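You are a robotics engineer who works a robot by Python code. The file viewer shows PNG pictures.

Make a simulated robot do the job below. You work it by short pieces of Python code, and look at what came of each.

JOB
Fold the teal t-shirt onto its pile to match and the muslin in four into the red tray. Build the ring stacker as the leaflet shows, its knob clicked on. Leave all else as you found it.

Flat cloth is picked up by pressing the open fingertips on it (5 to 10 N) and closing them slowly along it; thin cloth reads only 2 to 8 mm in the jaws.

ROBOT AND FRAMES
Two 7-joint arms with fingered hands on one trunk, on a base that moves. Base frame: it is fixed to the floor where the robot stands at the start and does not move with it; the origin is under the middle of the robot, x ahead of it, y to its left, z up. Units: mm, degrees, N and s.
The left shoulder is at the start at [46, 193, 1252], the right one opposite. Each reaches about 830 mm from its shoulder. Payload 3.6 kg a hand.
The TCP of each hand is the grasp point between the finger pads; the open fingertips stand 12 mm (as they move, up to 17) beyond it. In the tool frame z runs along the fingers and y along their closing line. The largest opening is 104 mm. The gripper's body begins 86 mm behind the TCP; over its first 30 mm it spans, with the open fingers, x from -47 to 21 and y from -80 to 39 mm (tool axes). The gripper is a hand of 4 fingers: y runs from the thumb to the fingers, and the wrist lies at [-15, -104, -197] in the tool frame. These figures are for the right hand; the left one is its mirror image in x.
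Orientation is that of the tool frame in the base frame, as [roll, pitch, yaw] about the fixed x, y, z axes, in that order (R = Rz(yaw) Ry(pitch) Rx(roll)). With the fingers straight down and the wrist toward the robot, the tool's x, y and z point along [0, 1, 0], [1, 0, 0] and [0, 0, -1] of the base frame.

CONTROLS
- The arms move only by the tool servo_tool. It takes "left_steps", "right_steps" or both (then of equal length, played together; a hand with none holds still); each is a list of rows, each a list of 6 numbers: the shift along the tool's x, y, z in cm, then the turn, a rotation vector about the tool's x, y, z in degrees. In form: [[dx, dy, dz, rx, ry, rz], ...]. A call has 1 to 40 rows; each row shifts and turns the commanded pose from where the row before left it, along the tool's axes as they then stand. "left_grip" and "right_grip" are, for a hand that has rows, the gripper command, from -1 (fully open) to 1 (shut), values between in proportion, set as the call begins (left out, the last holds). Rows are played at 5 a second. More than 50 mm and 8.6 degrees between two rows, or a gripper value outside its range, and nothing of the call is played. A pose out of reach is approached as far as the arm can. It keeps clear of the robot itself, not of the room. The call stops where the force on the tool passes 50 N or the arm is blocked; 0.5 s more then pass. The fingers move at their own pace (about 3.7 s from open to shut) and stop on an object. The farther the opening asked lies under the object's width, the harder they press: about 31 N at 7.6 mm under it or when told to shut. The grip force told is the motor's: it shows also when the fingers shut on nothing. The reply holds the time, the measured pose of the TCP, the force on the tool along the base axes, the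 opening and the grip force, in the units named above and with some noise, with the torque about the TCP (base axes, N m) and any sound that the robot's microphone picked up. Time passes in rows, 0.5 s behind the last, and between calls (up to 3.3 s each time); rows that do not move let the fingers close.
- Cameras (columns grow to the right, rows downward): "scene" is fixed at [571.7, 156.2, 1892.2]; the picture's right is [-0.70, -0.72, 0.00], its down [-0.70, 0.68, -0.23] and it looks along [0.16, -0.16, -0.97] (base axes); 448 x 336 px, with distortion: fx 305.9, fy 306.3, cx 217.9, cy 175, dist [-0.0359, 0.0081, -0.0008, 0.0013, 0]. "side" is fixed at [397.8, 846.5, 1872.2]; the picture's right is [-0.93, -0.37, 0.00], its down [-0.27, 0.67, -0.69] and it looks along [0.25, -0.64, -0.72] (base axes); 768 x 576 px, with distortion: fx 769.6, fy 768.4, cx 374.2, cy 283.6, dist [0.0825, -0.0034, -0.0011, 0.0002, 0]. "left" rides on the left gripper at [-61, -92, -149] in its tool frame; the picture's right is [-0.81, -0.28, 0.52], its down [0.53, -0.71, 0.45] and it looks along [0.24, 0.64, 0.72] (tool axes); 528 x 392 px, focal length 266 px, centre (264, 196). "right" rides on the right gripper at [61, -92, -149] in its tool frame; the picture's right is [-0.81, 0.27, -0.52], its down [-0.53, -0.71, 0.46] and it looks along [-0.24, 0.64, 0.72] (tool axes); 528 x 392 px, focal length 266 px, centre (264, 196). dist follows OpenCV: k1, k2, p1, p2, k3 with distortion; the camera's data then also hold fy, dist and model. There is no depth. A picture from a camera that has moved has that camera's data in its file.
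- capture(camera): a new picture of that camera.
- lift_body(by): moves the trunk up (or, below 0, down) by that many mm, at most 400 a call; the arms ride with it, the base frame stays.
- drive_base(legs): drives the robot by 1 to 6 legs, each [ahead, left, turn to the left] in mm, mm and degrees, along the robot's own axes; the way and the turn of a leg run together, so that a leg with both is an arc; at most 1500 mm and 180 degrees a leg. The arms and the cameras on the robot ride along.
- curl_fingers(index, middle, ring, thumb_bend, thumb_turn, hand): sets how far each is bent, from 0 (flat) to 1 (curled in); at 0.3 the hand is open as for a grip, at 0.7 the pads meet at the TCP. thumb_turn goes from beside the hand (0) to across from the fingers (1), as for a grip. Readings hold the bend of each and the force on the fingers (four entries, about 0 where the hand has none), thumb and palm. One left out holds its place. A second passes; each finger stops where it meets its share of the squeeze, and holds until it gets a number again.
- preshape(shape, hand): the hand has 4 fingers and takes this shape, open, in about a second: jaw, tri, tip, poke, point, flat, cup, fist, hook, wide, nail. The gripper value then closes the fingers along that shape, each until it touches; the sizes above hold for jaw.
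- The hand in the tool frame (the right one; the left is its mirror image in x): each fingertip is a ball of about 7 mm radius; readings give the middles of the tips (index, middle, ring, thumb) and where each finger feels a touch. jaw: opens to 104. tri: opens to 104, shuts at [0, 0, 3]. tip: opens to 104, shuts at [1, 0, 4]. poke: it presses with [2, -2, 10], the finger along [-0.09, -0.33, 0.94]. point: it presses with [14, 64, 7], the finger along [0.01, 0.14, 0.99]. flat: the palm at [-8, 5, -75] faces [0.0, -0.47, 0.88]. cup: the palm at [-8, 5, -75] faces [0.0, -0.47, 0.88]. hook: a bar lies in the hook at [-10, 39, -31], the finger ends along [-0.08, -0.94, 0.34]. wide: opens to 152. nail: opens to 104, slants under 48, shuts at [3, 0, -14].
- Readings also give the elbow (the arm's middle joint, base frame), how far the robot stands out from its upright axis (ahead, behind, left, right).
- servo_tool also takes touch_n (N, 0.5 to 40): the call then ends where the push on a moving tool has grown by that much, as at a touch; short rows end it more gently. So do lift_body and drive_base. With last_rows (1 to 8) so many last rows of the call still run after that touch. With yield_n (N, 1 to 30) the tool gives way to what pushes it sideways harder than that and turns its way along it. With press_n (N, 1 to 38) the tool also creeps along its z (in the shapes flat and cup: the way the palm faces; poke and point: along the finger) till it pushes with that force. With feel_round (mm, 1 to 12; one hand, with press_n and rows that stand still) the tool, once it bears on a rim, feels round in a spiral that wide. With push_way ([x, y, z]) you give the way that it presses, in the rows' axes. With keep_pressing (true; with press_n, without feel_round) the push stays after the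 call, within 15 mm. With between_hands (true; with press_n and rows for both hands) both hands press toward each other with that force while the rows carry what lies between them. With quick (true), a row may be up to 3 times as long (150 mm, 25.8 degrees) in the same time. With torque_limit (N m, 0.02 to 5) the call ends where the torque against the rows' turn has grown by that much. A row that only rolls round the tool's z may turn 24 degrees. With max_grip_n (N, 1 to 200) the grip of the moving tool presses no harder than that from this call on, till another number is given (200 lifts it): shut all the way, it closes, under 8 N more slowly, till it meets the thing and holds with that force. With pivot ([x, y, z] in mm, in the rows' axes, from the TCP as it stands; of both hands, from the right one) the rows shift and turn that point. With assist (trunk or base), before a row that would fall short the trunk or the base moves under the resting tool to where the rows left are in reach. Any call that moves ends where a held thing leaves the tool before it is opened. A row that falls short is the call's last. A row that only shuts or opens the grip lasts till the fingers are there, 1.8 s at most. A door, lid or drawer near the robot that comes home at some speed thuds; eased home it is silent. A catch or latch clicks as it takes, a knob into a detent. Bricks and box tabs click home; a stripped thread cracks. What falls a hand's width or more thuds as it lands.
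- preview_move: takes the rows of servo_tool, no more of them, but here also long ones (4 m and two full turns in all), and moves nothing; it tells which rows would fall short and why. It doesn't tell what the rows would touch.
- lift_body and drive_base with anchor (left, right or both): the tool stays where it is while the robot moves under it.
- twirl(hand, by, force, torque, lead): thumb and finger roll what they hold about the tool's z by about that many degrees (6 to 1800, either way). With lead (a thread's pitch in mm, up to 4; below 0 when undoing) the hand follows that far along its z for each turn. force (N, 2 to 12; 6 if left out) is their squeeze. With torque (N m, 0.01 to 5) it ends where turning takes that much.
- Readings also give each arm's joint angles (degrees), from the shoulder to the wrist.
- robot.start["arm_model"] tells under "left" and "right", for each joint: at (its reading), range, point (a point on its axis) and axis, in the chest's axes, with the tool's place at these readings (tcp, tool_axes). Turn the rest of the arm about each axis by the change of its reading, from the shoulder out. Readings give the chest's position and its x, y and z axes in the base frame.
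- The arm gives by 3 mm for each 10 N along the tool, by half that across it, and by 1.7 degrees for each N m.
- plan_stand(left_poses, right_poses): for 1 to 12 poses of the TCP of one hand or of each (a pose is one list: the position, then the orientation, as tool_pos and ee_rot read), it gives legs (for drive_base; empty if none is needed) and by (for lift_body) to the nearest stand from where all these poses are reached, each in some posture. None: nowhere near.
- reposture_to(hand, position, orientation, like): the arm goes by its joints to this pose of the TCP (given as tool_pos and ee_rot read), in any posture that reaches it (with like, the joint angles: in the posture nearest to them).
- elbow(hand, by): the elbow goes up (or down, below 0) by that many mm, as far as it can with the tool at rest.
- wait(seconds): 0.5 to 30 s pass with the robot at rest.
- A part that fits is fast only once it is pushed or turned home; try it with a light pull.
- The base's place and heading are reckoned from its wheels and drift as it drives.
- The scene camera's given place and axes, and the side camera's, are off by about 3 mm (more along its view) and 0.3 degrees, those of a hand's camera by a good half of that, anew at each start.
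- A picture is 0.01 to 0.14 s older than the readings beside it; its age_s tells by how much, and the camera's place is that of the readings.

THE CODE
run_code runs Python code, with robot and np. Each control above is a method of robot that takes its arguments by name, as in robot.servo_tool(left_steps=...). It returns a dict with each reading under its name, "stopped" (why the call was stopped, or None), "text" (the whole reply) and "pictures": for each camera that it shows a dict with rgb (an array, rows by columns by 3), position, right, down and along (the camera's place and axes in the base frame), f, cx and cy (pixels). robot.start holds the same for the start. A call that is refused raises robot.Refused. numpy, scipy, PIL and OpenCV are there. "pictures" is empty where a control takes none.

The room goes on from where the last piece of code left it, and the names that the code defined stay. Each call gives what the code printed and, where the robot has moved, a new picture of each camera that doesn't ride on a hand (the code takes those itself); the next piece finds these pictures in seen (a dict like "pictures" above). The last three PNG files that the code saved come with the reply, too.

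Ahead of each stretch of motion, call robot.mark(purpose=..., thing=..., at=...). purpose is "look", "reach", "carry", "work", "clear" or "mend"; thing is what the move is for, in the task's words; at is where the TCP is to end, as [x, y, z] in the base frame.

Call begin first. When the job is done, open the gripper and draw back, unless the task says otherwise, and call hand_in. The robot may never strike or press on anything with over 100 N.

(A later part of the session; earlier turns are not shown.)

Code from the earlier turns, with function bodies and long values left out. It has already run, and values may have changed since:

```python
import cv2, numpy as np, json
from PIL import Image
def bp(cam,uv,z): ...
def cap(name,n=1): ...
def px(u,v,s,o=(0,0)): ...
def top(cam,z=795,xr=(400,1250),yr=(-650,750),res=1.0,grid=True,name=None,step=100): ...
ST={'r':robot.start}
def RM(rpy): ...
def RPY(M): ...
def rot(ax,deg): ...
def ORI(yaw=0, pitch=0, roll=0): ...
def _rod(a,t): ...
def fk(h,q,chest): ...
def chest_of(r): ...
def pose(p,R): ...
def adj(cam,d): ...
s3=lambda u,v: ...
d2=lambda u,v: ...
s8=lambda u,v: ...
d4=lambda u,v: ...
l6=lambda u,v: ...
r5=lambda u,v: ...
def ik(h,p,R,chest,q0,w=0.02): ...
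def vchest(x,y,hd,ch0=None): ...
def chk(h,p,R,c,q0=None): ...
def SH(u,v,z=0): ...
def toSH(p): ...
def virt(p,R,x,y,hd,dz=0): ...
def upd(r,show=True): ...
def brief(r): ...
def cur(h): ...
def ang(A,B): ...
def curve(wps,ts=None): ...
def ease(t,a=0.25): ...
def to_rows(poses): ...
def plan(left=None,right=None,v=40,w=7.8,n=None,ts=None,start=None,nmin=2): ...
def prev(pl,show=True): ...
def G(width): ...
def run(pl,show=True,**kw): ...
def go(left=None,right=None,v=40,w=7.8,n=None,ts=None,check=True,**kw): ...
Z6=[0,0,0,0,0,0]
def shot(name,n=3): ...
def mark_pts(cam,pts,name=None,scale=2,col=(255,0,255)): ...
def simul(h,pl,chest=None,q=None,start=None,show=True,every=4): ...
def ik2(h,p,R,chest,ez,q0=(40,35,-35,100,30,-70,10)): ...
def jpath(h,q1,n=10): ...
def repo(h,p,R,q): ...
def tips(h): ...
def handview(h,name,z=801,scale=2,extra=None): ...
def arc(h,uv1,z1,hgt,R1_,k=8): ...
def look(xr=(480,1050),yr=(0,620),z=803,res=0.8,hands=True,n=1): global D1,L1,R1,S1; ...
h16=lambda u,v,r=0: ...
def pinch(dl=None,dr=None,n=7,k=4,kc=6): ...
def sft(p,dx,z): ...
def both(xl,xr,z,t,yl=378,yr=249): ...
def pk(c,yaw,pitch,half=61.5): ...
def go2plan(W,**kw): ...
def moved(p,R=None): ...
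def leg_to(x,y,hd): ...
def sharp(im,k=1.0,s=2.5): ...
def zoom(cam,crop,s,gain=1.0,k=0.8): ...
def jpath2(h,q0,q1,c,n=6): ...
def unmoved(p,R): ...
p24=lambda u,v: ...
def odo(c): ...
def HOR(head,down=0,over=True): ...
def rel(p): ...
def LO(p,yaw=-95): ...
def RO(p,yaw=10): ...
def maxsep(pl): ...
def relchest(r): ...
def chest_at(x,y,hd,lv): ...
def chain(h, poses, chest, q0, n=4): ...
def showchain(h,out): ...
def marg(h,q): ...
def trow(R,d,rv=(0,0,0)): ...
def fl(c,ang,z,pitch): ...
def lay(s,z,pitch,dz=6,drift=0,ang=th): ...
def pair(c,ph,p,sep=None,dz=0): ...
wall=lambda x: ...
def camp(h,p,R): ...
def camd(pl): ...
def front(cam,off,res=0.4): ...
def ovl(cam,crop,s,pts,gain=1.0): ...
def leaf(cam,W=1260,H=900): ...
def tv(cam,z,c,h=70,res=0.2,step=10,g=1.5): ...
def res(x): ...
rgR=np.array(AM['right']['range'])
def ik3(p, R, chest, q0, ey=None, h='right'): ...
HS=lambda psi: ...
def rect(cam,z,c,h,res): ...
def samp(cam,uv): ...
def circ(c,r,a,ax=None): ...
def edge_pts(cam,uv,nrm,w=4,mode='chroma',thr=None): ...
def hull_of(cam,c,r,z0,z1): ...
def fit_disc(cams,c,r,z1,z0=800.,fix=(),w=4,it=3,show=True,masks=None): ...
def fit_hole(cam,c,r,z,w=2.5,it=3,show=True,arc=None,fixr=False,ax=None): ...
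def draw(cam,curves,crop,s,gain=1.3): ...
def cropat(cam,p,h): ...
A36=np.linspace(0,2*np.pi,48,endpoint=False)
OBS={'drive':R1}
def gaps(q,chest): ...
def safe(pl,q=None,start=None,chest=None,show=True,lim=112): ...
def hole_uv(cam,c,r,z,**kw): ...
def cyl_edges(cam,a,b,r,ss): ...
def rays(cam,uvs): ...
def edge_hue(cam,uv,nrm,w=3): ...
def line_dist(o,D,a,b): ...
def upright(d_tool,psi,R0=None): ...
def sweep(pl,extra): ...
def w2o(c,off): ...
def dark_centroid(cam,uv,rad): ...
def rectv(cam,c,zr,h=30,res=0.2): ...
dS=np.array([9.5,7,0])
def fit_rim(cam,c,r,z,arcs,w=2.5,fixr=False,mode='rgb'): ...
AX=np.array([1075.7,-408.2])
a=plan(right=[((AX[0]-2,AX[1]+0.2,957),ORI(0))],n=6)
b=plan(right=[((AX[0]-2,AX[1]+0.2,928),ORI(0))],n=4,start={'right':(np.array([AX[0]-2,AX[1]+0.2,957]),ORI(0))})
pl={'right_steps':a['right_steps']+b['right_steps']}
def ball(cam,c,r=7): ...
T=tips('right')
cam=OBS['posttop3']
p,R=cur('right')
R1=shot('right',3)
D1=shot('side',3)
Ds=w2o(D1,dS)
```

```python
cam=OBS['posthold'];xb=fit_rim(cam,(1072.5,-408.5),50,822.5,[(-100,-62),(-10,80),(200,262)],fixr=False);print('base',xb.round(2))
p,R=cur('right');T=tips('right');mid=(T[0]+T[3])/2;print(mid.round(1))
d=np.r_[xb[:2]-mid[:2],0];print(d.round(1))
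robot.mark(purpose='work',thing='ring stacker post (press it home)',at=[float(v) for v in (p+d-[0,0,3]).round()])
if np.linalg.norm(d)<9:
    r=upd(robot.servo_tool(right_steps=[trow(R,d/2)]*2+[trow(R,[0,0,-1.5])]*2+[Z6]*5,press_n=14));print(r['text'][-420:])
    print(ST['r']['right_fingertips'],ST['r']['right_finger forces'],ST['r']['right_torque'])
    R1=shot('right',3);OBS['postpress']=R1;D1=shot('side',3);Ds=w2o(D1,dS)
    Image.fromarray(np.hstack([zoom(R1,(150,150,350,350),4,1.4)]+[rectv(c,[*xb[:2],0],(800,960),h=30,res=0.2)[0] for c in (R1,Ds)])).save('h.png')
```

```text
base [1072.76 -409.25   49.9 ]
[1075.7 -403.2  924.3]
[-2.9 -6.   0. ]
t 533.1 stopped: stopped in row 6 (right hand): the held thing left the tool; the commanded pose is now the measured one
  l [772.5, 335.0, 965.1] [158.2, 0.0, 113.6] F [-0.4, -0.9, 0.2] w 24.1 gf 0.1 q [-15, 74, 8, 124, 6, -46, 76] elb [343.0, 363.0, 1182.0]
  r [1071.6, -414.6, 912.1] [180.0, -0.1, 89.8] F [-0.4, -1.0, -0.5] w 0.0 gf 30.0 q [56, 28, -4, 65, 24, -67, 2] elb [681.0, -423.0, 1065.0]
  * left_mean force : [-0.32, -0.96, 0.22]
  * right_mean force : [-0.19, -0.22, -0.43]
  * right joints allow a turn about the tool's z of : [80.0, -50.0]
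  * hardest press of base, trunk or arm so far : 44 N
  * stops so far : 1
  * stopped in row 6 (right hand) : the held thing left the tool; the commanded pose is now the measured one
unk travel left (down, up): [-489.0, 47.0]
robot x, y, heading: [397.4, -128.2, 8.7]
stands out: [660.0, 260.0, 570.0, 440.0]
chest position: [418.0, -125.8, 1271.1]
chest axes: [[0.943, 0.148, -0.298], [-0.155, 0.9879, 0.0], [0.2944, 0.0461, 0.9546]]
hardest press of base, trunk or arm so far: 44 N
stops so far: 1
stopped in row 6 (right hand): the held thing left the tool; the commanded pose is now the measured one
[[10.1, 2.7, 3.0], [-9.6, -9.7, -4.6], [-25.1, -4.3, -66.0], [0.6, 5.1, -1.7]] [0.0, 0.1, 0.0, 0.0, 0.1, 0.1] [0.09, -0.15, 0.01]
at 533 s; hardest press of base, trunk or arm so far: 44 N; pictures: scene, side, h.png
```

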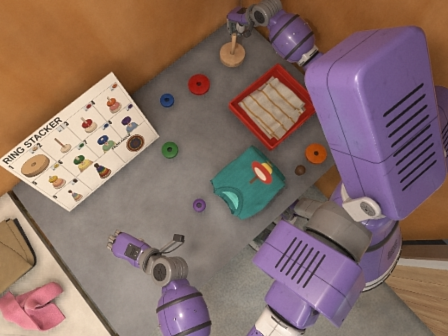

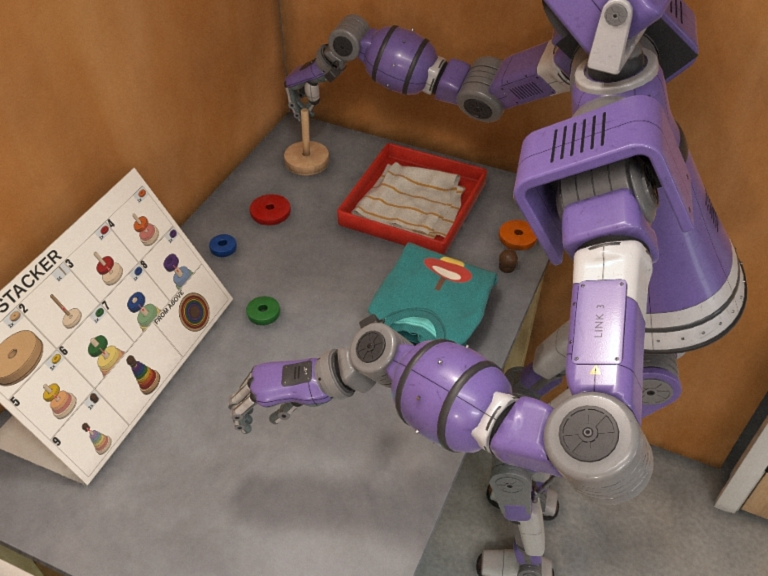

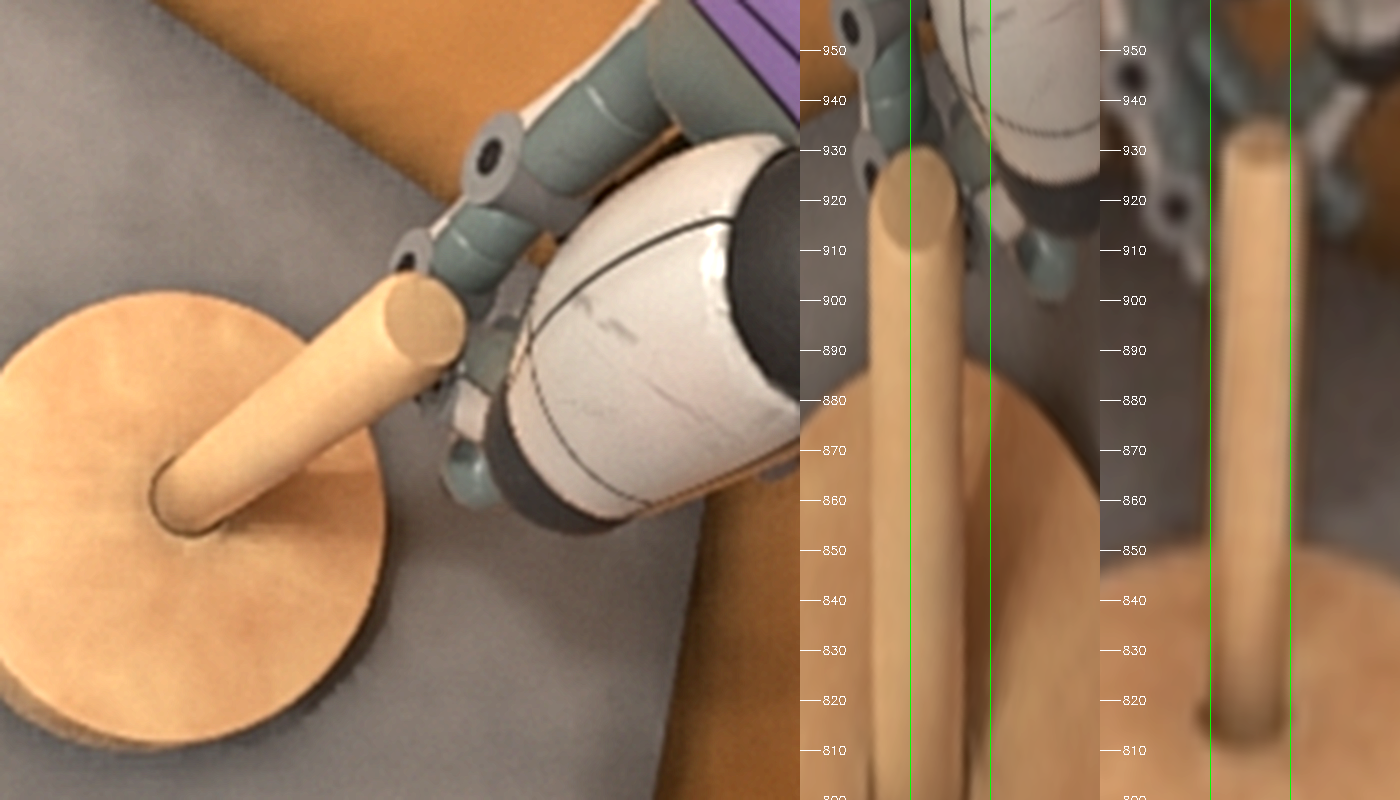

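```python
robot.mark(purpose='mend',thing='ring stacker post (press it home with a fingertip)',at=[1068,-400,952])
FD=np.array([-0.09,-0.33,0.94]);FD/=np.linalg.norm(FD)
Rp=upright(FD,0,ORI(0));print(RPY(Rp))
p,R=cur('right')
pl=plan(right=[(p+[0,-4,25],R),((1064,-404,968),Rp)],v=22)
if safe(pl,lim=108) and prev(pl):
    r=run(pl);print(r['stopped'])
    if not r['stopped']:
        r=upd(robot.preshape(shape='poke',hand='right'));print(ST['r']['right_fingertips'])
        cam=shot('right',2);c2=shot('right',3);OBS['poke']=c2;print('moving',np.abs(cam['rgb'].astype(float)-c2['rgb']).max(-1)[150:350,150:350].max())
        D1=shot('side',3);Ds=w2o(D1,dS);cam=c2
        Image.fromarray(np.hstack([np.clip(top(cam,z=822.5,xr=(1010,1130),yr=(-460,-340),res=0.15,step=10)*1.3,0,255).astype(np.uint8),np.clip(top(cam,z=940,xr=(1040,1100),yr=(-430,-370),res=0.075,step=5)*1.3,0,255).astype(np.uint8)])).save('t2.png')
        Image.fromarray(zoom(cam,(0,0,528,392),3,1.4)).save('h.png')
```

```text
[160.65567073  -5.1620545   90.88036352]
safe False gaps elbow/bulb/wrist [ 99. 107. 112.] lowest [1026. 1081. 1117.] margin 42.0 err 0.0 end q [ 41.  28.   5.  87.  27. -57.   5.] elbow [ 626. -438. 1026.]
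at 533 s; hardest press of base, trunk or arm so far: 44 N; pictures: none, as the robot has not moved
```

```python
Rp=ORI(-6,6,-3)
pl=plan(right=[(p+[0,-4,25],R),((1068,-402,966),Rp)],v=22)
if safe(pl,lim=108) and prev(pl):
    r=run(pl);print(r['stopped'])
    if not r['stopped']:
        r=upd(robot.preshape(shape='poke',hand='right'));print(ST['r']['right_fingertips'])
        cam=shot('right',1);c2=shot('right',3);OBS['poke']=c2;print('moving',np.abs(cam['rgb'].astype(float)-c2['rgb']).mean(-1)[150:350,150:350].max())
        D1=shot('side',3);Ds=w2o(D1,dS);cam=c2
        Image.fromarray(np.hstack([np.clip(top(cam,z=822.5,xr=(1010,1130),yr=(-460,-340),res=0.15,step=10)*1.3,0,255).astype(np.uint8),np.clip(top(cam,z=940,xr=(1040,1100),yr=(-430,-370),res=0.075,step=5)*1.3,0,255).astype(np.uint8)])).save('t2.png')
        Image.fromarray(zoom(cam,(0,0,528,392),3,1.4)).save('h.png')
```

```text
safe True gaps elbow/bulb/wrist [112. 118. 121.] lowest [1055. 1101. 1122.] margin 42.0 err 0.0 end q [ 53.  27.  -5.  80.  14. -73.  13.] elbow [ 672. -422. 1055.]
rows 4 every row is in reach
t 534.4 stopped: None
  l [772.6, 335.0, 965.1] [158.2, 0.0, 113.6] F [-0.4, -1.0, 0.1] w 24.1 gf 0.0 q [-15, 74, 8, 124, 6, -46, 76] elb [343.0, 363.0, 1182.0]
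  r [1067.5, -402.4, 966.5] [173.8, 2.7, 83.6] F [-0.2, -0.2, -0.4] w 0.0 gf 3.2 q [53, 27, -5, 81, 15, -73, 13] elb [671.0, -424.0, 1055.0]
  * right joints allow a turn about the tool's z of : [90.0, -70.0]
  * hardest press of base, trunk or arm so far : 44 N
  * stops so far : 1
None
t 536.0 stopped: None
  l [772.5, 335.1, 965.1] [158.2, 0.0, 113.6] F [-0.6, -1.1, 0.3] w 24.1 gf 0.0 q [-15, 74, 8, 124, 6, -46, 76] elb [343.0, 363.0, 1182.0]
  r [1067.6, -402.0, 966.3] [173.9, 2.8, 83.7] F [-0.4, -0.3, -0.2] w 0.0 gf 0.1 q [53, 27, -5, 80, 15, -73, 13] elb [671.0, -423.0, 1055.0]
  * hardest press of base, trunk or arm so far : 44 N
  * stops so far : 1
[[1.7, 4.0, 4.4], [-9.1, -3.4, -44.9], [-25.7, -7.7, -51.7], [12.4, -0.2, -37.8]]
moving 7.0
at 536 s; hardest press of base, trunk or arm so far: 44 N; pictures: scene, side, t2.png, h.png
```

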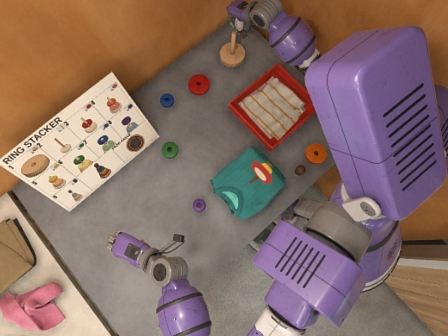

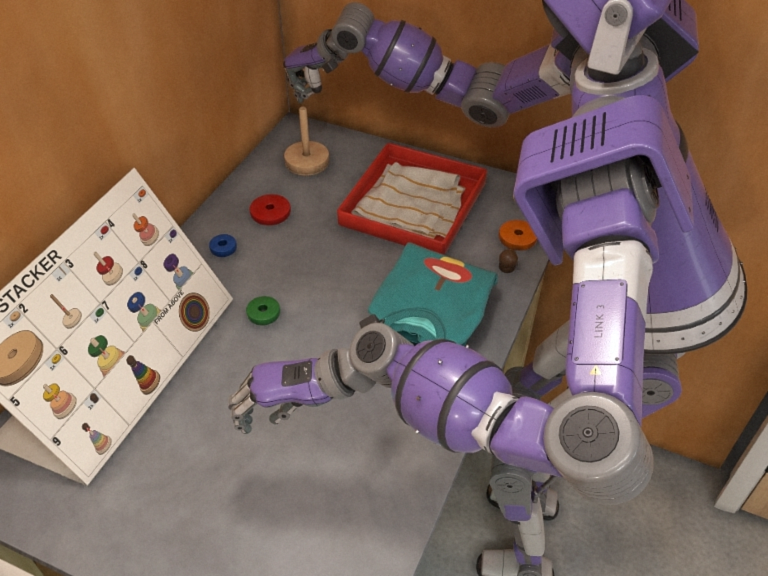

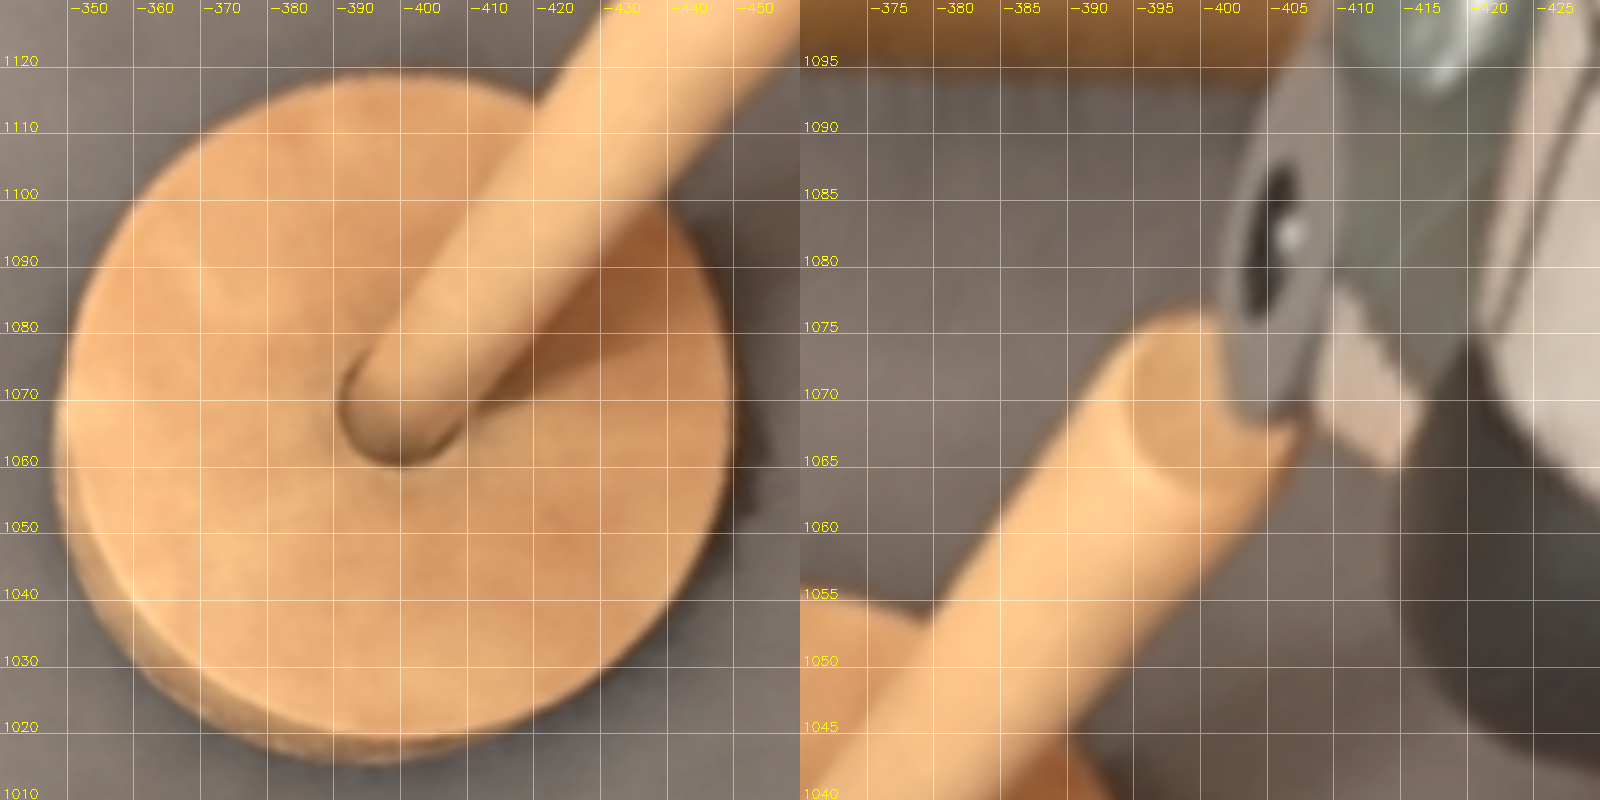

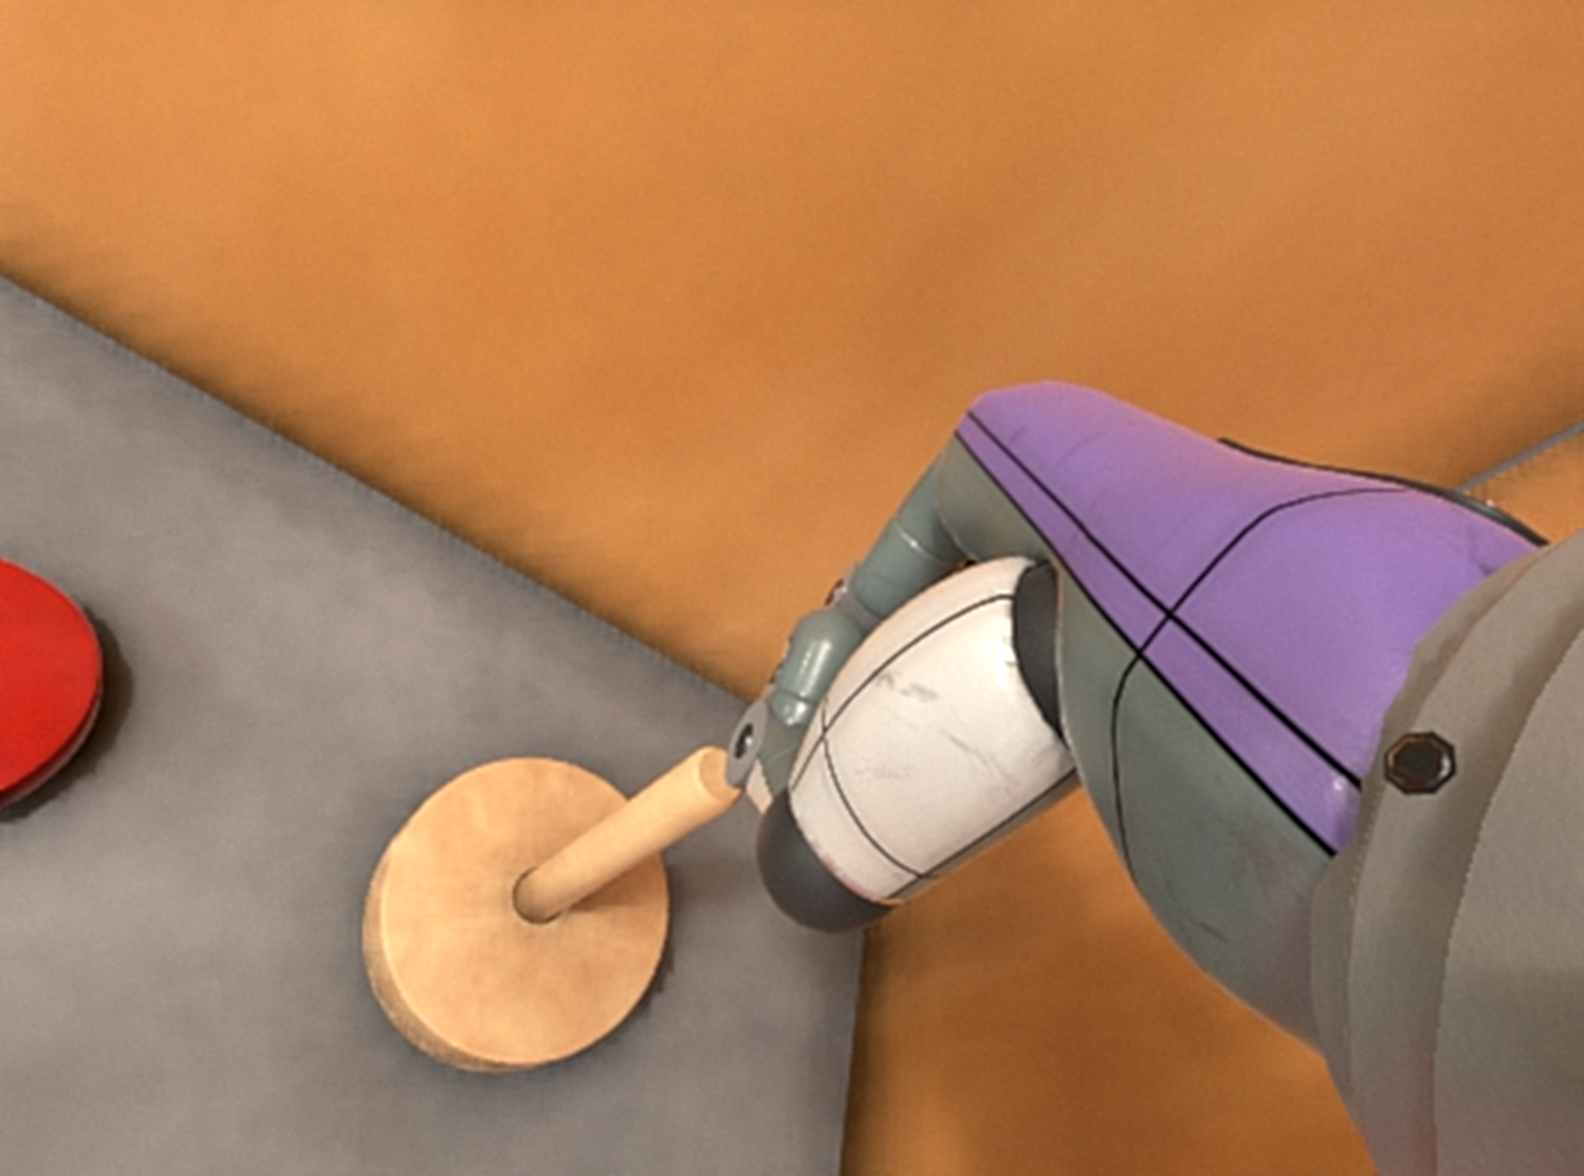

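```python
import inspect
print(cur('right'))
print(ST['r']['text'])
```

```text
(array([1067.6, -402. ,  966.3]), array([[ 0.1096033 ,  0.98890272,  0.10029219],
       [ 0.9927743 , -0.10395336, -0.05994066],
       [-0.04884977,  0.10613721, -0.99315084]]))
time: 536.0
left_tool_pos: [772.5, 335.1, 965.1]
left_ee_rot: [158.2, 0.0, 113.6]
left_wrist_force: [-0.6, -1.1, 0.3]
left_torque: [0.11, -0.04, 0.11]
left_gripper_width: 24.1
left_finger_force: 0.0
left_shape: jaw
left_bend: [0.62, 0.62, 0.61, 0.61, 1.0]
left_finger forces: [0.1, 0.1, 0.0, 0.1, 0.1, 0.0]
left_fingertips: [[-6.1, 17.6, 4.0], [11.2, 17.7, 2.9], [27.9, 19.2, 0.0], [-0.3, -19.9, 2.8]]
left_joint angles: [-14.7, 74.5, 8.1, 124.1, 6.4, -46.5, 76.5]
left_elbow: [343.0, 363.0, 1182.0]
right_tool_pos: [1067.6, -402.0, 966.3]
right_ee_rot: [173.9, 2.8, 83.7]
right_wrist_force: [-0.4, -0.3, -0.2]
right_torque: [0.03, -0.07, -0.01]
right_gripper_width: 0.0
right_finger_force: 0.1
right_shape: poke
right_bend: [0.68, 0.92, 0.93, 1.0, 0.92]
right_finger forces: [0.0, 0.0, 0.0, 0.1, 0.0, 0.0]
right_fingertips: [[1.7, 4.0, 4.4], [-9.1, -3.4, -44.9], [-25.7, -7.7, -51.7], [12.4, -0.2, -37.8]]
right_joint angles: [52.8, 27.3, -5.0, 80.4, 14.8, -73.3, 13.3]
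right_elbow: [671.0, -423.0, 1055.0]
trunk travel left (down, up): [-489.0, 47.0]
robot x, y, heading: [397.4, -128.1, 8.7]
stands out: [660.0, 260.0, 570.0, 420.0]
chest position: [418.0, -125.7, 1271.1]
chest axes: [[0.9431, 0.148, -0.2979], [-0.155, 0.9879, 0.0], [0.2943, 0.0462, 0.9546]]
hardest press of base, trunk or arm so far: 44 N
stops so far: 1
at 536 s; hardest press of base, trunk or arm so far: 44 N; pictures: none, as the robot has not moved
```

```python
R1=shot('right',4)
print(tips('right').round(1))
im=cv2.resize(R1['rgb'],None,fx=2,fy=2,interpolation=cv2.INTER_CUBIC)
Image.fromarray(im).save('h.png')
a,e=rectv(R1,(1069.7,-400.8),(810,985),h=30,res=0.2)
Image.fromarray(a).save('v.png')
```

```text
[[1072.2 -401.   962.3]
 [1058.7 -408.  1011. ]
 [1052.  -423.6 1018.1]
 [1065.  -387.4 1003.2]]
at 536 s; hardest press of base, trunk or arm so far: 44 N; pictures: h.png, v.png
```

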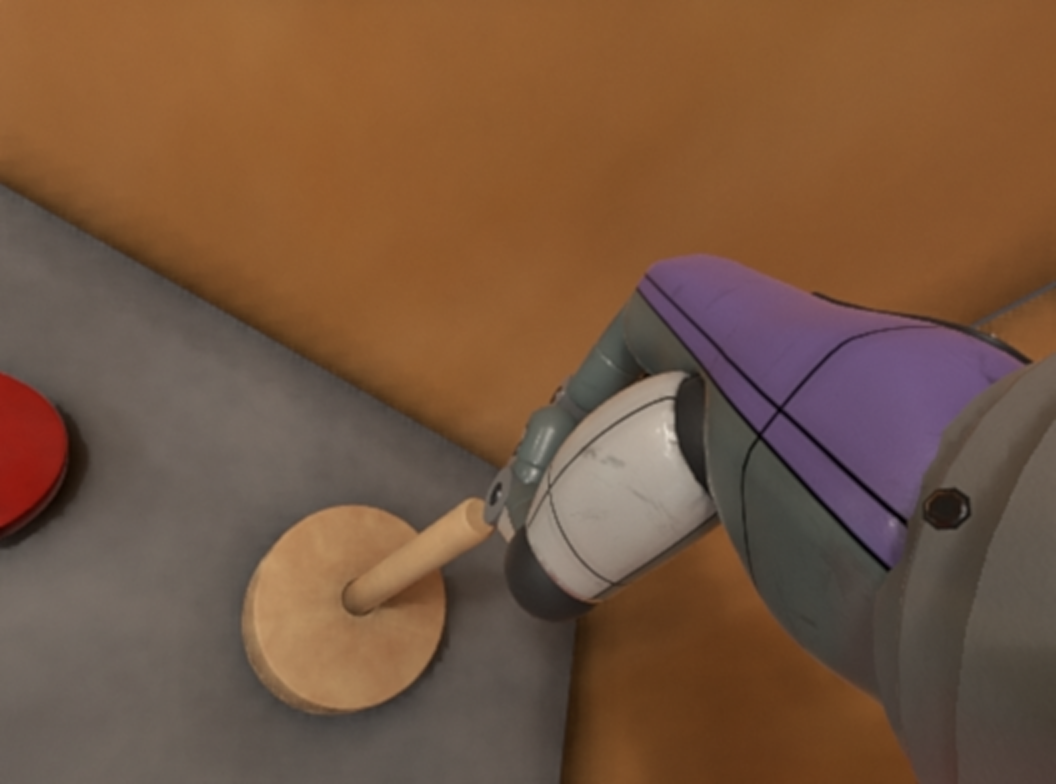

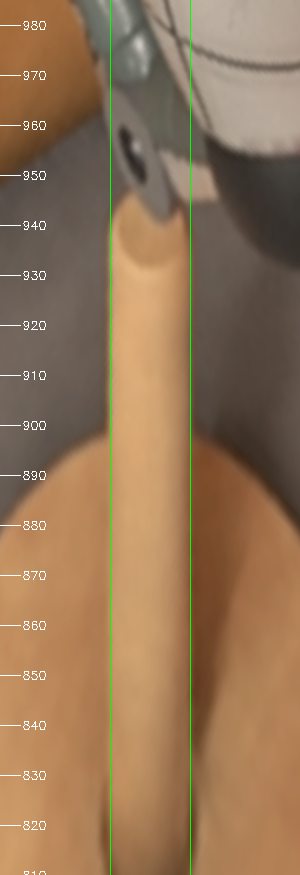

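```python
p,R=cur('right')
p1=p+np.array([-2.7,0.2,-12.0])
robot.mark(purpose='work',thing='post of the ring stacker',at=[float(p1[0]),float(p1[1]),948.])
pl=plan(right=[(p1,R)],n=3)
rows=pl['right_steps']+[trow(R,[0,0,-2.0]) for i in range(7)]
print(rows[-1])
pl={'right_steps':rows}
if safe(pl) and prev(pl):
    r=run(pl,touch_n=15)
    print(r['text'])
    print(tips('right')[0].round(1))
    R1=shot('right',2);a,e=rectv(R1,(1069.7,-400.8),(810,985),h=30,res=0.2);Image.fromarray(a).save('v.png')
```

```text
[0.00976995395912265, -0.021227441325903564, 0.1986301682383417, 0.0, 0.0, 0.0]
safe True gaps elbow/bulb/wrist [117. 142. 158.] lowest [1047. 1094. 1126.] margin 42.0 err 0.0 end q [ 50.  27.  -5.  79.  14. -70.  14.] elbow [ 663. -422. 1047.]
rows 10 every row is in reach
t 538.6 stopped: stopped in row 10 (right hand): the force on the tool changed by as much as was asked; the commanded pose now lies on the row's line, as far along as the tool got
  l [772.1, 335.2, 964.7] [158.2, 0.0, 113.6] F [-0.3, -0.6, 0.1] w 24.1 gf 0.1 q [-15, 74, 8, 124, 6, -46, 76] elb [343.0, 363.0, 1182.0]
  r [1066.1, -401.7, 953.6] [173.5, 2.6, 83.6] F [-0.5, 0.2, 3.7] w 0.0 gf 0.0 q [51, 27, -5, 80, 14, -71, 14] elb [666.0, -423.0, 1050.0]
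  * right_touch : [[4.9, 6.0, 10.8], None, None, None]
  * right joints allow a turn about the tool's z of : [90.0, -70.0]
  * hardest press of base, trunk or arm so far : 44 N
  * stops so far : 1
  * stopped in row 10 (right hand) : the force on the tool changed by as much as was asked; the commanded pose now lies on the row's line, as far along as the tool got
time: 538.6
left_tool_pos: [772.1, 335.2, 964.7]
left_ee_rot: [158.2, 0.0, 113.6]
left_wrist_force: [-0.3, -0.6, 0.1]
left_torque: [0.07, -0.02, 0.07]
left_gripper_width: 24.1
left_finger_force: 0.1
left_shape: jaw
left_bend: [0.62, 0.62, 0.61, 0.61, 1.0]
left_finger forces: [0.0, 0.0, 0.1, 0.1, 0.0, 0.1]
left_fingertips: [[-6.1, 17.6, 4.0], [11.2, 17.7, 2.9], [27.9, 19.2, 0.0], [-0.3, -19.9, 2.8]]
left_joint angles: [-14.7, 74.4, 8.1, 124.1, 6.3, -46.5, 76.5]
left_elbow: [343.0, 363.0, 1182.0]
right_tool_pos: [1066.1, -401.7, 953.6]
right_ee_rot: [173.5, 2.6, 83.6]
right_wrist_force: [-0.5, 0.2, 3.7]
right_torque: [0.0, -0.06, -0.03]
right_gripper_width: 0.0
right_finger_force: 0.0
right_shape: poke
right_bend: [0.7, 0.93, 0.95, 1.0, 1.0]
right_finger forces: [3.7, 0.1, 0.1, 0.1, 0.0, 0.0]
right_fingertips: [[1.5, 2.5, 3.5], [-9.5, -4.0, -46.7], [-24.5, -7.1, -55.3], [5.5, -3.3, -41.2]]
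right_touch: [[4.9, 6.0, 10.8], -, -, -]
right_joint angles: [51.3, 27.0, -4.8, 80.1, 14.5, -71.2, 13.5]
right_elbow: [666.0, -423.0, 1050.0]
right joints allow a turn about the tool's z of: [90.0, -70.0]
trunk travel left (down, up): [-489.0, 47.0]
robot x, y, heading: [397.4, -128.2, 8.7]
stands out: [650.0, 260.0, 570.0, 420.0]
chest position: [417.5, -125.5, 1271.0]
chest axes: [[0.9431, 0.1479, -0.2979], [-0.155, 0.9879, -0.0002], [0.2943, 0.0464, 0.9546]]
hardest press of base, trunk or arm so far: 44 N
stops so far: 1
stopped in row 10 (right hand): the force on the tool changed by as much as was asked; the commanded pose now lies on the row's line, as far along as the tool got
[1069.1 -400.7  950.3]
at 539 s; hardest press of base, trunk or arm so far: 44 N; pictures: scene, side, v.png
```

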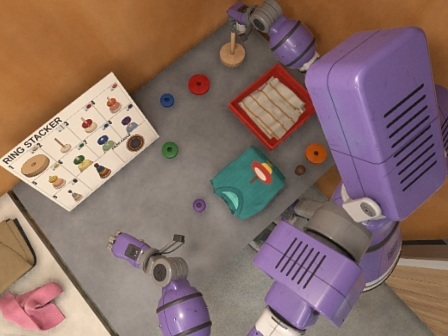

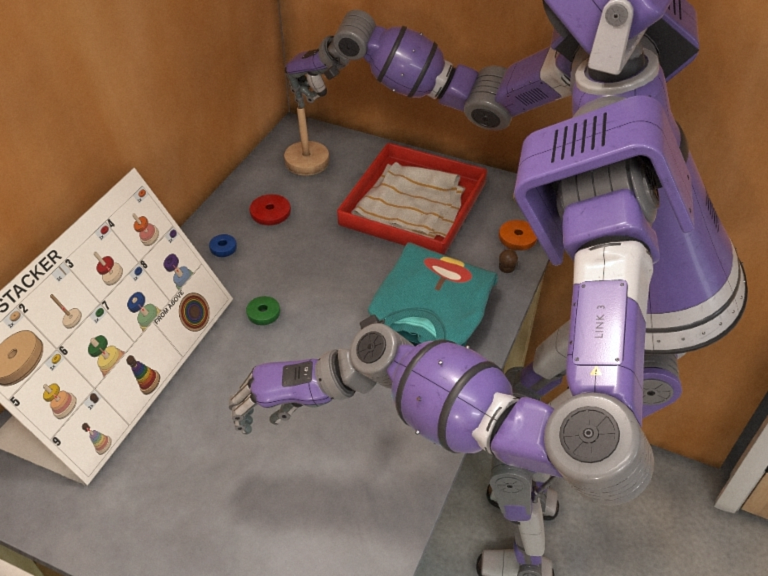

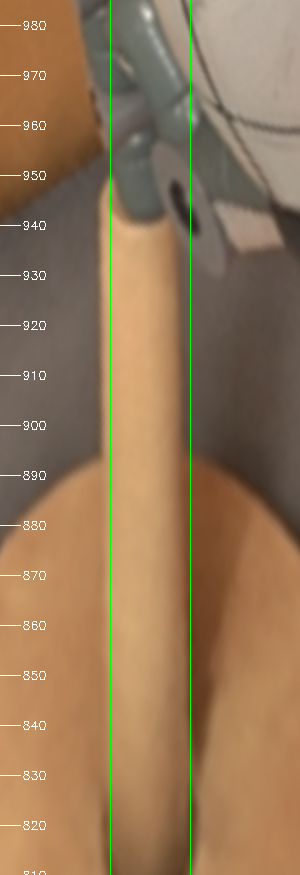

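```python
p,R=cur('right')
pw=[float(v) for v in R.T@np.array([0,0,-1.])]
r=robot.servo_tool(right_steps=[Z6]*7,press_n=26,push_way=pw);upd(r,False)
print('\n'.join(l for l in r['text'].split('\n') if not l.startswith('left')))
print(tips('right')[0].round(1))
R1=shot('right',2);a,e=rectv(R1,(1069.7,-400.8),(810,985),h=30,res=0.2);Image.fromarray(a).save('v.png')
```

```text
time: 540.6
right_tool_pos: [1067.3, -401.5, 952.7]
right_ee_rot: [172.5, 2.6, 83.6]
right_wrist_force: [-1.0, 0.6, 27.3]
right_mean force: [-0.29, 0.03, 20.87]
right_torque: [0.12, -0.2, -0.03]
right_gripper_width: 0.0
right_finger_force: 0.1
right_shape: poke
right_bend: [0.71, 0.93, 0.95, 1.0, 1.0]
right_finger forces: [27.7, 0.0, 0.1, 0.0, 0.0, 0.1]
right_fingertips: [[1.5, -1.4, 3.0], [-9.5, -4.0, -46.7], [-24.5, -7.1, -55.3], [6.0, -3.3, -40.8]]
right_touch: [[4.2, 2.9, 10.5], -, -, -]
right_joint angles: [51.0, 26.8, -4.8, 79.6, 14.1, -69.7, 13.6]
right_elbow: [665.0, -422.0, 1049.0]
right joints allow a turn about the tool's z of: [90.0, -70.0]
trunk travel left (down, up): [-489.0, 47.0]
robot x, y, heading: [397.4, -128.1, 8.7]
stands out: [660.0, 260.0, 570.0, 420.0]
chest position: [415.3, -124.7, 1271.2]
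chest axes: [[0.9438, 0.1478, -0.2957], [-0.155, 0.9879, -0.0012], [0.292, 0.047, 0.9553]]
hardest press of base, trunk or arm so far: 44 N
stops so far: 1
[1066.5 -400.   949.5]
at 541 s; hardest press of base, trunk or arm so far: 44 N; pictures: scene, side, v.png
```

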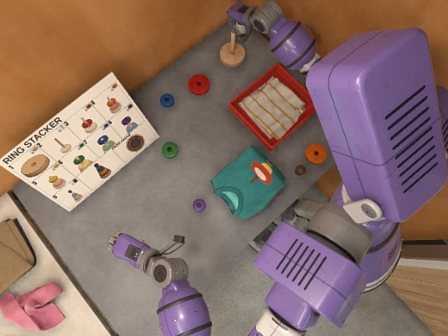

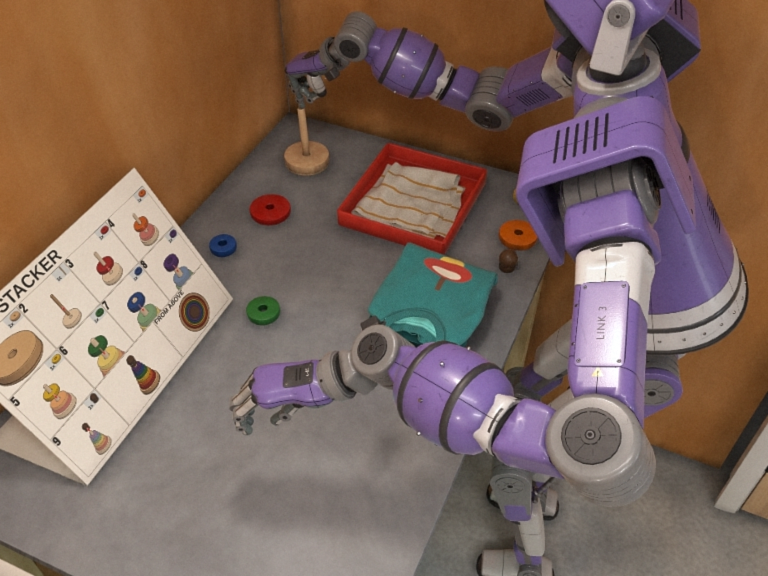

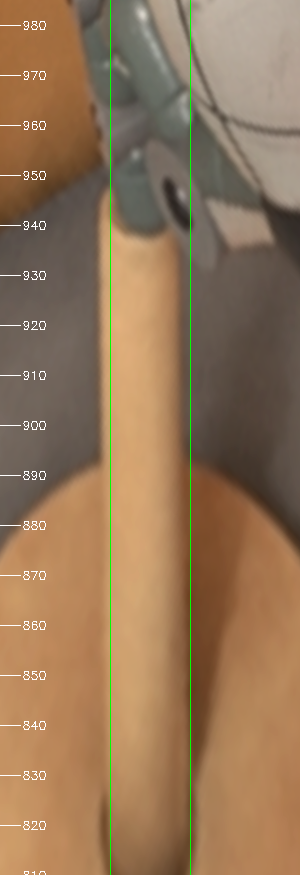

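```python
p,R=cur('right')
RED=np.array([1065.6,-215.0]);POST=np.array([1069.7,-400.8])
for yaw in (-15,-5,5,15):
    Rg=ORI(yaw,0,0)
    print('yaw',yaw)
    pl=plan(right=[(p+[0,0,28],R),(np.r_[p[:2]+[0,70],985],ORI((yaw-6)/2,3,-1.5)),(np.r_[RED,880],Rg)])
    safe(pl);q,s=safe.end
    pl2=plan(right=[(np.r_[RED,812],Rg)],start={'right':s});safe(pl2,q=q,start=s);q,s=safe.end
    pl3=plan(right=[(np.r_[RED,900],Rg),(np.r_[(RED+POST)/2,965],Rg),(np.r_[POST,970],Rg)],start={'right':s});safe(pl3,q=q,start=s);q,s=safe.end
    pl4=plan(right=[(np.r_[POST,876],Rg)],start={'right':s});safe(pl4,q=q,start=s)
print(rgR)
```

```text
yaw -15
safe True gaps elbow/bulb/wrist [117. 141. 158.] lowest [1049. 1066. 1077.] margin 29.0 err 0.0 end q [ 58.   6. -18.  63.  -6. -71.  38.] elbow [ 690. -302. 1049.]
safe True gaps elbow/bulb/wrist [243. 307. 350.] lowest [1046. 1024. 1009.] margin 24.0 err 0.0 end q [ 58.   5. -19.  49.  -8. -59.  42.] elbow [ 689. -293. 1048.]
safe True gaps elbow/bulb/wrist [136. 153. 165.] lowest [1046. 1028. 1015.] margin 26.0 err 0.0 end q [ 59.  24.  -5.  73.  11. -80.  19.] elbow [ 692. -405. 1072.]
safe True gaps elbow/bulb/wrist [137. 154. 165.] lowest [1051. 1064. 1073.] margin 38.0 err 0.0 end q [ 54.  22.  -5.  63.   9. -65.  20.] elbow [ 676. -395. 1051.]
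yaw -5
safe True gaps elbow/bulb/wrist [117. 141. 158.] lowest [1047. 1065. 1077.] margin 32.0 err 0.0 end q [ 57.   9. -17.  65.   1. -68.  27.] elbow [ 688. -315. 1047.]
safe True gaps elbow/bulb/wrist [230. 291. 332.] lowest [1044. 1023. 1009.] margin 26.0 err 0.0 end q [ 57.   7. -18.  51.  -0. -55.  29.] elbow [ 686. -305. 1044.]
safe True gaps elbow/bulb/wrist [124. 138. 146.] lowest [1043. 1027. 1015.] margin 28.0 err 0.0 end q [ 59.  27.  -5.  72.  19. -77.   9.] elbow [ 690. -417. 1075.]
safe True gaps elbow/bulb/wrist [126. 138. 146.] lowest [1054. 1065. 1073.] margin 37.0 err 0.0 end q [ 54.  24.  -5.  62.  18. -62.   8.] elbow [ 676. -406. 1054.]
yaw 5
safe True gaps elbow/bulb/wrist [117. 141. 158.] lowest [1047. 1065. 1077.] margin 34.0 err 0.0 end q [ 57.  11. -17.  65.  10. -66.  16.] elbow [ 689. -327. 1047.]
safe True gaps elbow/bulb/wrist [219. 276. 314.] lowest [1044. 1023. 1009.] margin 27.0 err 0.0 end q [ 57.   9. -18.  52.   9. -53.  16.] elbow [ 686. -316. 1044.]
safe True gaps elbow/bulb/wrist [115. 123. 128.] lowest [1044. 1027. 1015.] margin 28.0 err 0.0 end q [ 59.  29.  -5.  70.  28. -75.  -2.] elbow [ 690. -427. 1082.]
safe True gaps elbow/bulb/wrist [116. 123. 128.] lowest [1060. 1068. 1073.] margin 34.0 err 0.0 end q [ 55.  26.  -5.  59.  27. -61.  -6.] elbow [ 678. -414. 1060.]
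yaw 15
safe True gaps elbow/bulb/wrist [117. 141. 158.] lowest [1051. 1067. 1077.] margin 35.0 err 0.0 end q [ 58.  12. -17.  63.  19. -64.   3.] elbow [ 692. -336. 1051.]
safe True gaps elbow/bulb/wrist [210. 262. 297.] lowest [1048. 1025. 1009.] margin 25.0 err 0.0 end q [ 58.  10. -18.  50.  19. -51.   1.] elbow [ 690. -324. 1049.]
safe False gaps elbow/bulb/wrist [108. 110. 111.] lowest [1048. 1029. 1015.] margin 27.0 err 0.0 end q [ 61.  30.  -5.  66.  36. -75. -14.] elbow [ 694. -434. 1090.]
safe False gaps elbow/bulb/wrist [109. 110. 111.] lowest [1070. 1072. 1073.] margin 30.0 err 0.0 end q [ 57.  27.  -5.  55.  36. -61. -20.] elbow [ 684. -419. 1070.]
[[ -66.  170.]
 [ -23.  147.]
 [-147.  147.]
 [   2.  144.]
 [-164.  164.]
 [-115.  115.]
 [-172.  172.]]
at 541 s; hardest press of base, trunk or arm so far: 44 N; pictures: none, as the robot has not moved
```

```python
p,R=cur('right');Rg=ORI(-15,0,0)
pl=plan(right=[(p+[0,0,36],R),(np.r_[p[:2]+[0,70],993],ORI(-10,3,-1.5)),(np.r_[RED,893],Rg)],v=34)
robot.mark(purpose='reach',thing='red ring',at=[1065.6,-215.,813.])
if safe(pl) and prev(pl):
    r=run(pl)
    if not r['stopped']:
        r=upd(robot.preshape(shape='tri',hand='right'))
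        print(r['right_fingertips'],r['right_gripper_width'])
        R1=shot('right',3)
        im=cv2.resize(R1['rgb'],None,fx=2,fy=2,interpolation=cv2.INTER_CUBIC);Image.fromarray(im).save('h.png')
```

```text
safe True gaps elbow/bulb/wrist [116. 141. 158.] lowest [1051. 1074. 1090.] margin 30.0 err 0.0 end q [ 59.   7. -18.  65.  -5. -74.  38.] elbow [ 692. -303. 1051.]
rows 14 every row is in reach
t 544.0 stopped: None
  l [772.5, 335.1, 964.7] [158.1, 0.0, 113.6] F [-0.2, -1.2, 0.6] w 24.1 gf 0.1 q [-14, 74, 8, 124, 6, -46, 76] elb [343.0, 363.0, 1182.0]
  r [1061.5, -215.7, 875.2] [-178.7, 0.7, 75.0] F [-0.6, -0.5, -0.2] w 0.0 gf 0.0 q [60, 10, -25, 63, 0, -73, 43] elb [698.0, -318.0, 1054.0]
  * right joints allow a turn about the tool's z of : [40.0, -80.0]
  * hardest press of base, trunk or arm so far : 44 N
  * stops so far : 1
t 544.9 stopped: None
  l [772.5, 335.2, 964.7] [158.1, 0.0, 113.6] F [-0.1, -1.5, 0.4] w 24.1 gf 0.0 q [-14, 74, 8, 124, 6, -46, 76] elb [343.0, 363.0, 1182.0]
  r [1061.4, -216.0, 875.2] [-178.6, 0.7, 74.9] F [-0.6, -0.3, -0.3] w 92.3 gf 0.0 q [59, 10, -25, 63, 0, -73, 42] elb [698.0, -319.0, 1054.0]
  * hardest press of base, trunk or arm so far : 44 N
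  * stops so far : 1
[[7.5, 55.5, 4.0], [-8.5, 51.7, 4.4], [-24.5, -7.1, -55.3], [-0.1, -55.8, 1.7]] 92.3
at 547 s; hardest press of base, trunk or arm so far: 44 N; pictures: scene, side, h.png
```

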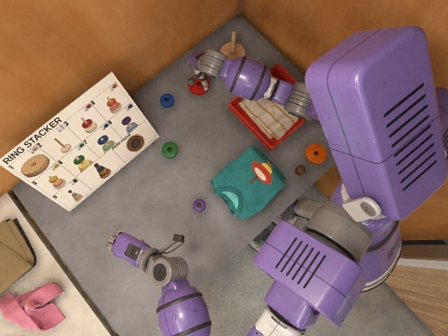

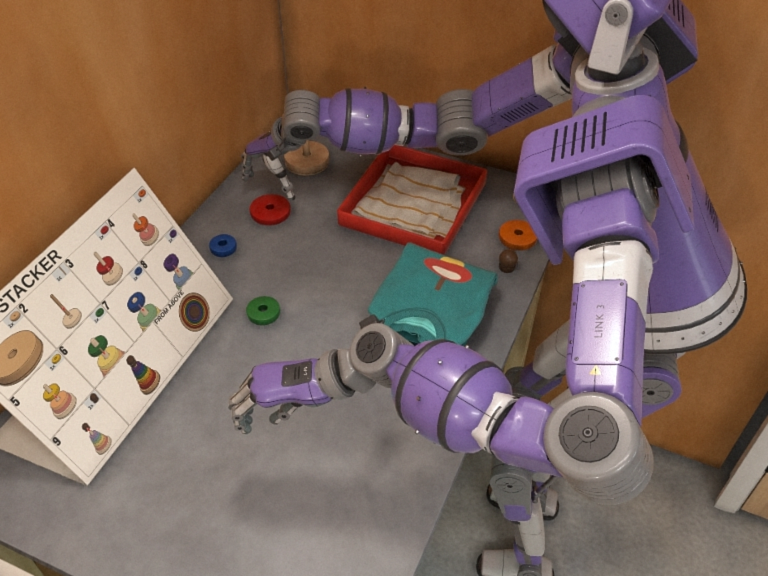

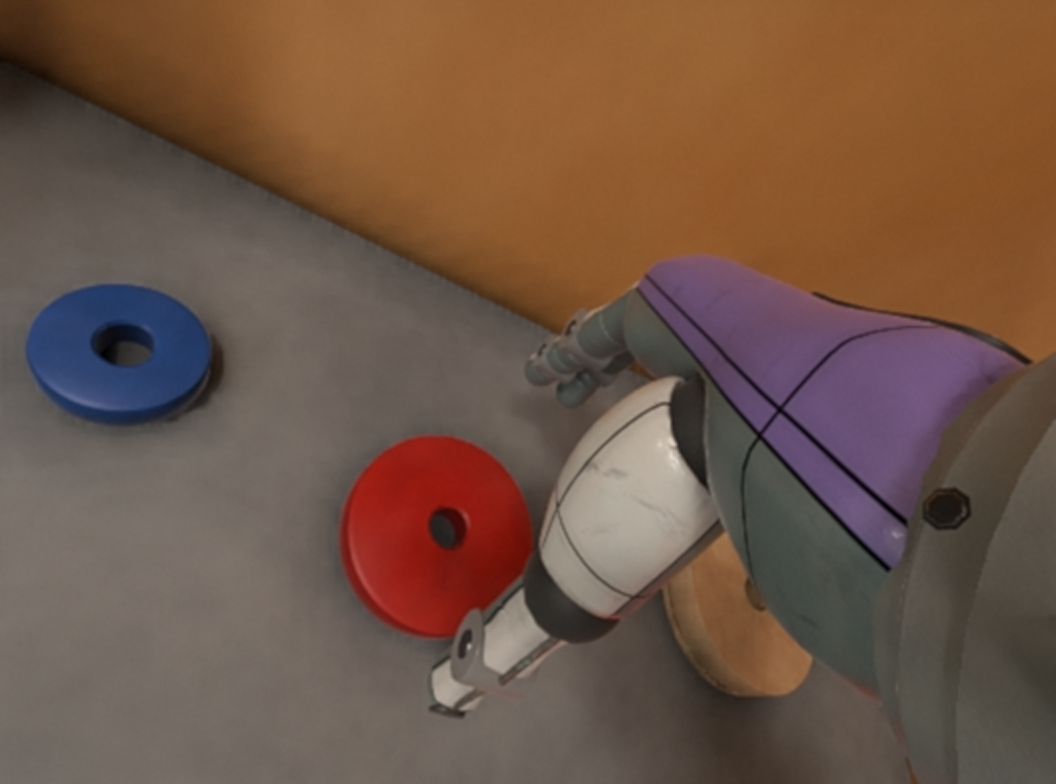

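```python
OBS['red_hover']=R1 if isinstance(OBS,dict) else None
def tv(cam,c,z,h=55,res=0.2,circles=()):
    im=top(cam,z=z,xr=(c[0]-h,c[0]+h),yr=(c[1]-h,c[1]+h),res=res,grid=False).astype(float)
    im=np.clip(im*220/np.percentile(im,99),0,255).astype(np.uint8).copy()
    for (x,y,rr) in circles:
        for a in np.linspace(0,2*np.pi,max(24,int(rr*2)),endpoint=False):
            cv2.circle(im,(int(round((c[1]+h-(y+rr*np.sin(a)))/res)),int(round((c[0]+h-(x+rr*np.cos(a)))/res))),1,(255,255,255),-1)
    return im
hr=fit_hole(R1,RED,9,814)
hb=fit_hole(R1,bp(R1,np.array([61.5,172.]),814)[:2],9,814)
Image.fromarray(np.hstack([tv(R1,hr,814,circles=[hr,(hr[0],hr[1],42.5)]),tv(R1,hb,814,circles=[hb,(hb[0],hb[1],27.5)])])).save('t1.png')
c1=cropat(R1,np.r_[hr[:2],810],60);c2=cropat(R1,np.r_[hb[:2],810],60)
Image.fromarray(np.hstack([zoom(R1,c1,7,1.6,0.5),zoom(R1,c2,7,1.9,0.5)])).save('z.png')
```

```text
hole [1065.38 -214.72    8.74] res 0.1
hole [1101.78  -80.02    8.84] res 0.17
at 547 s; hardest press of base, trunk or arm so far: 44 N; pictures: t1.png, z.png
```

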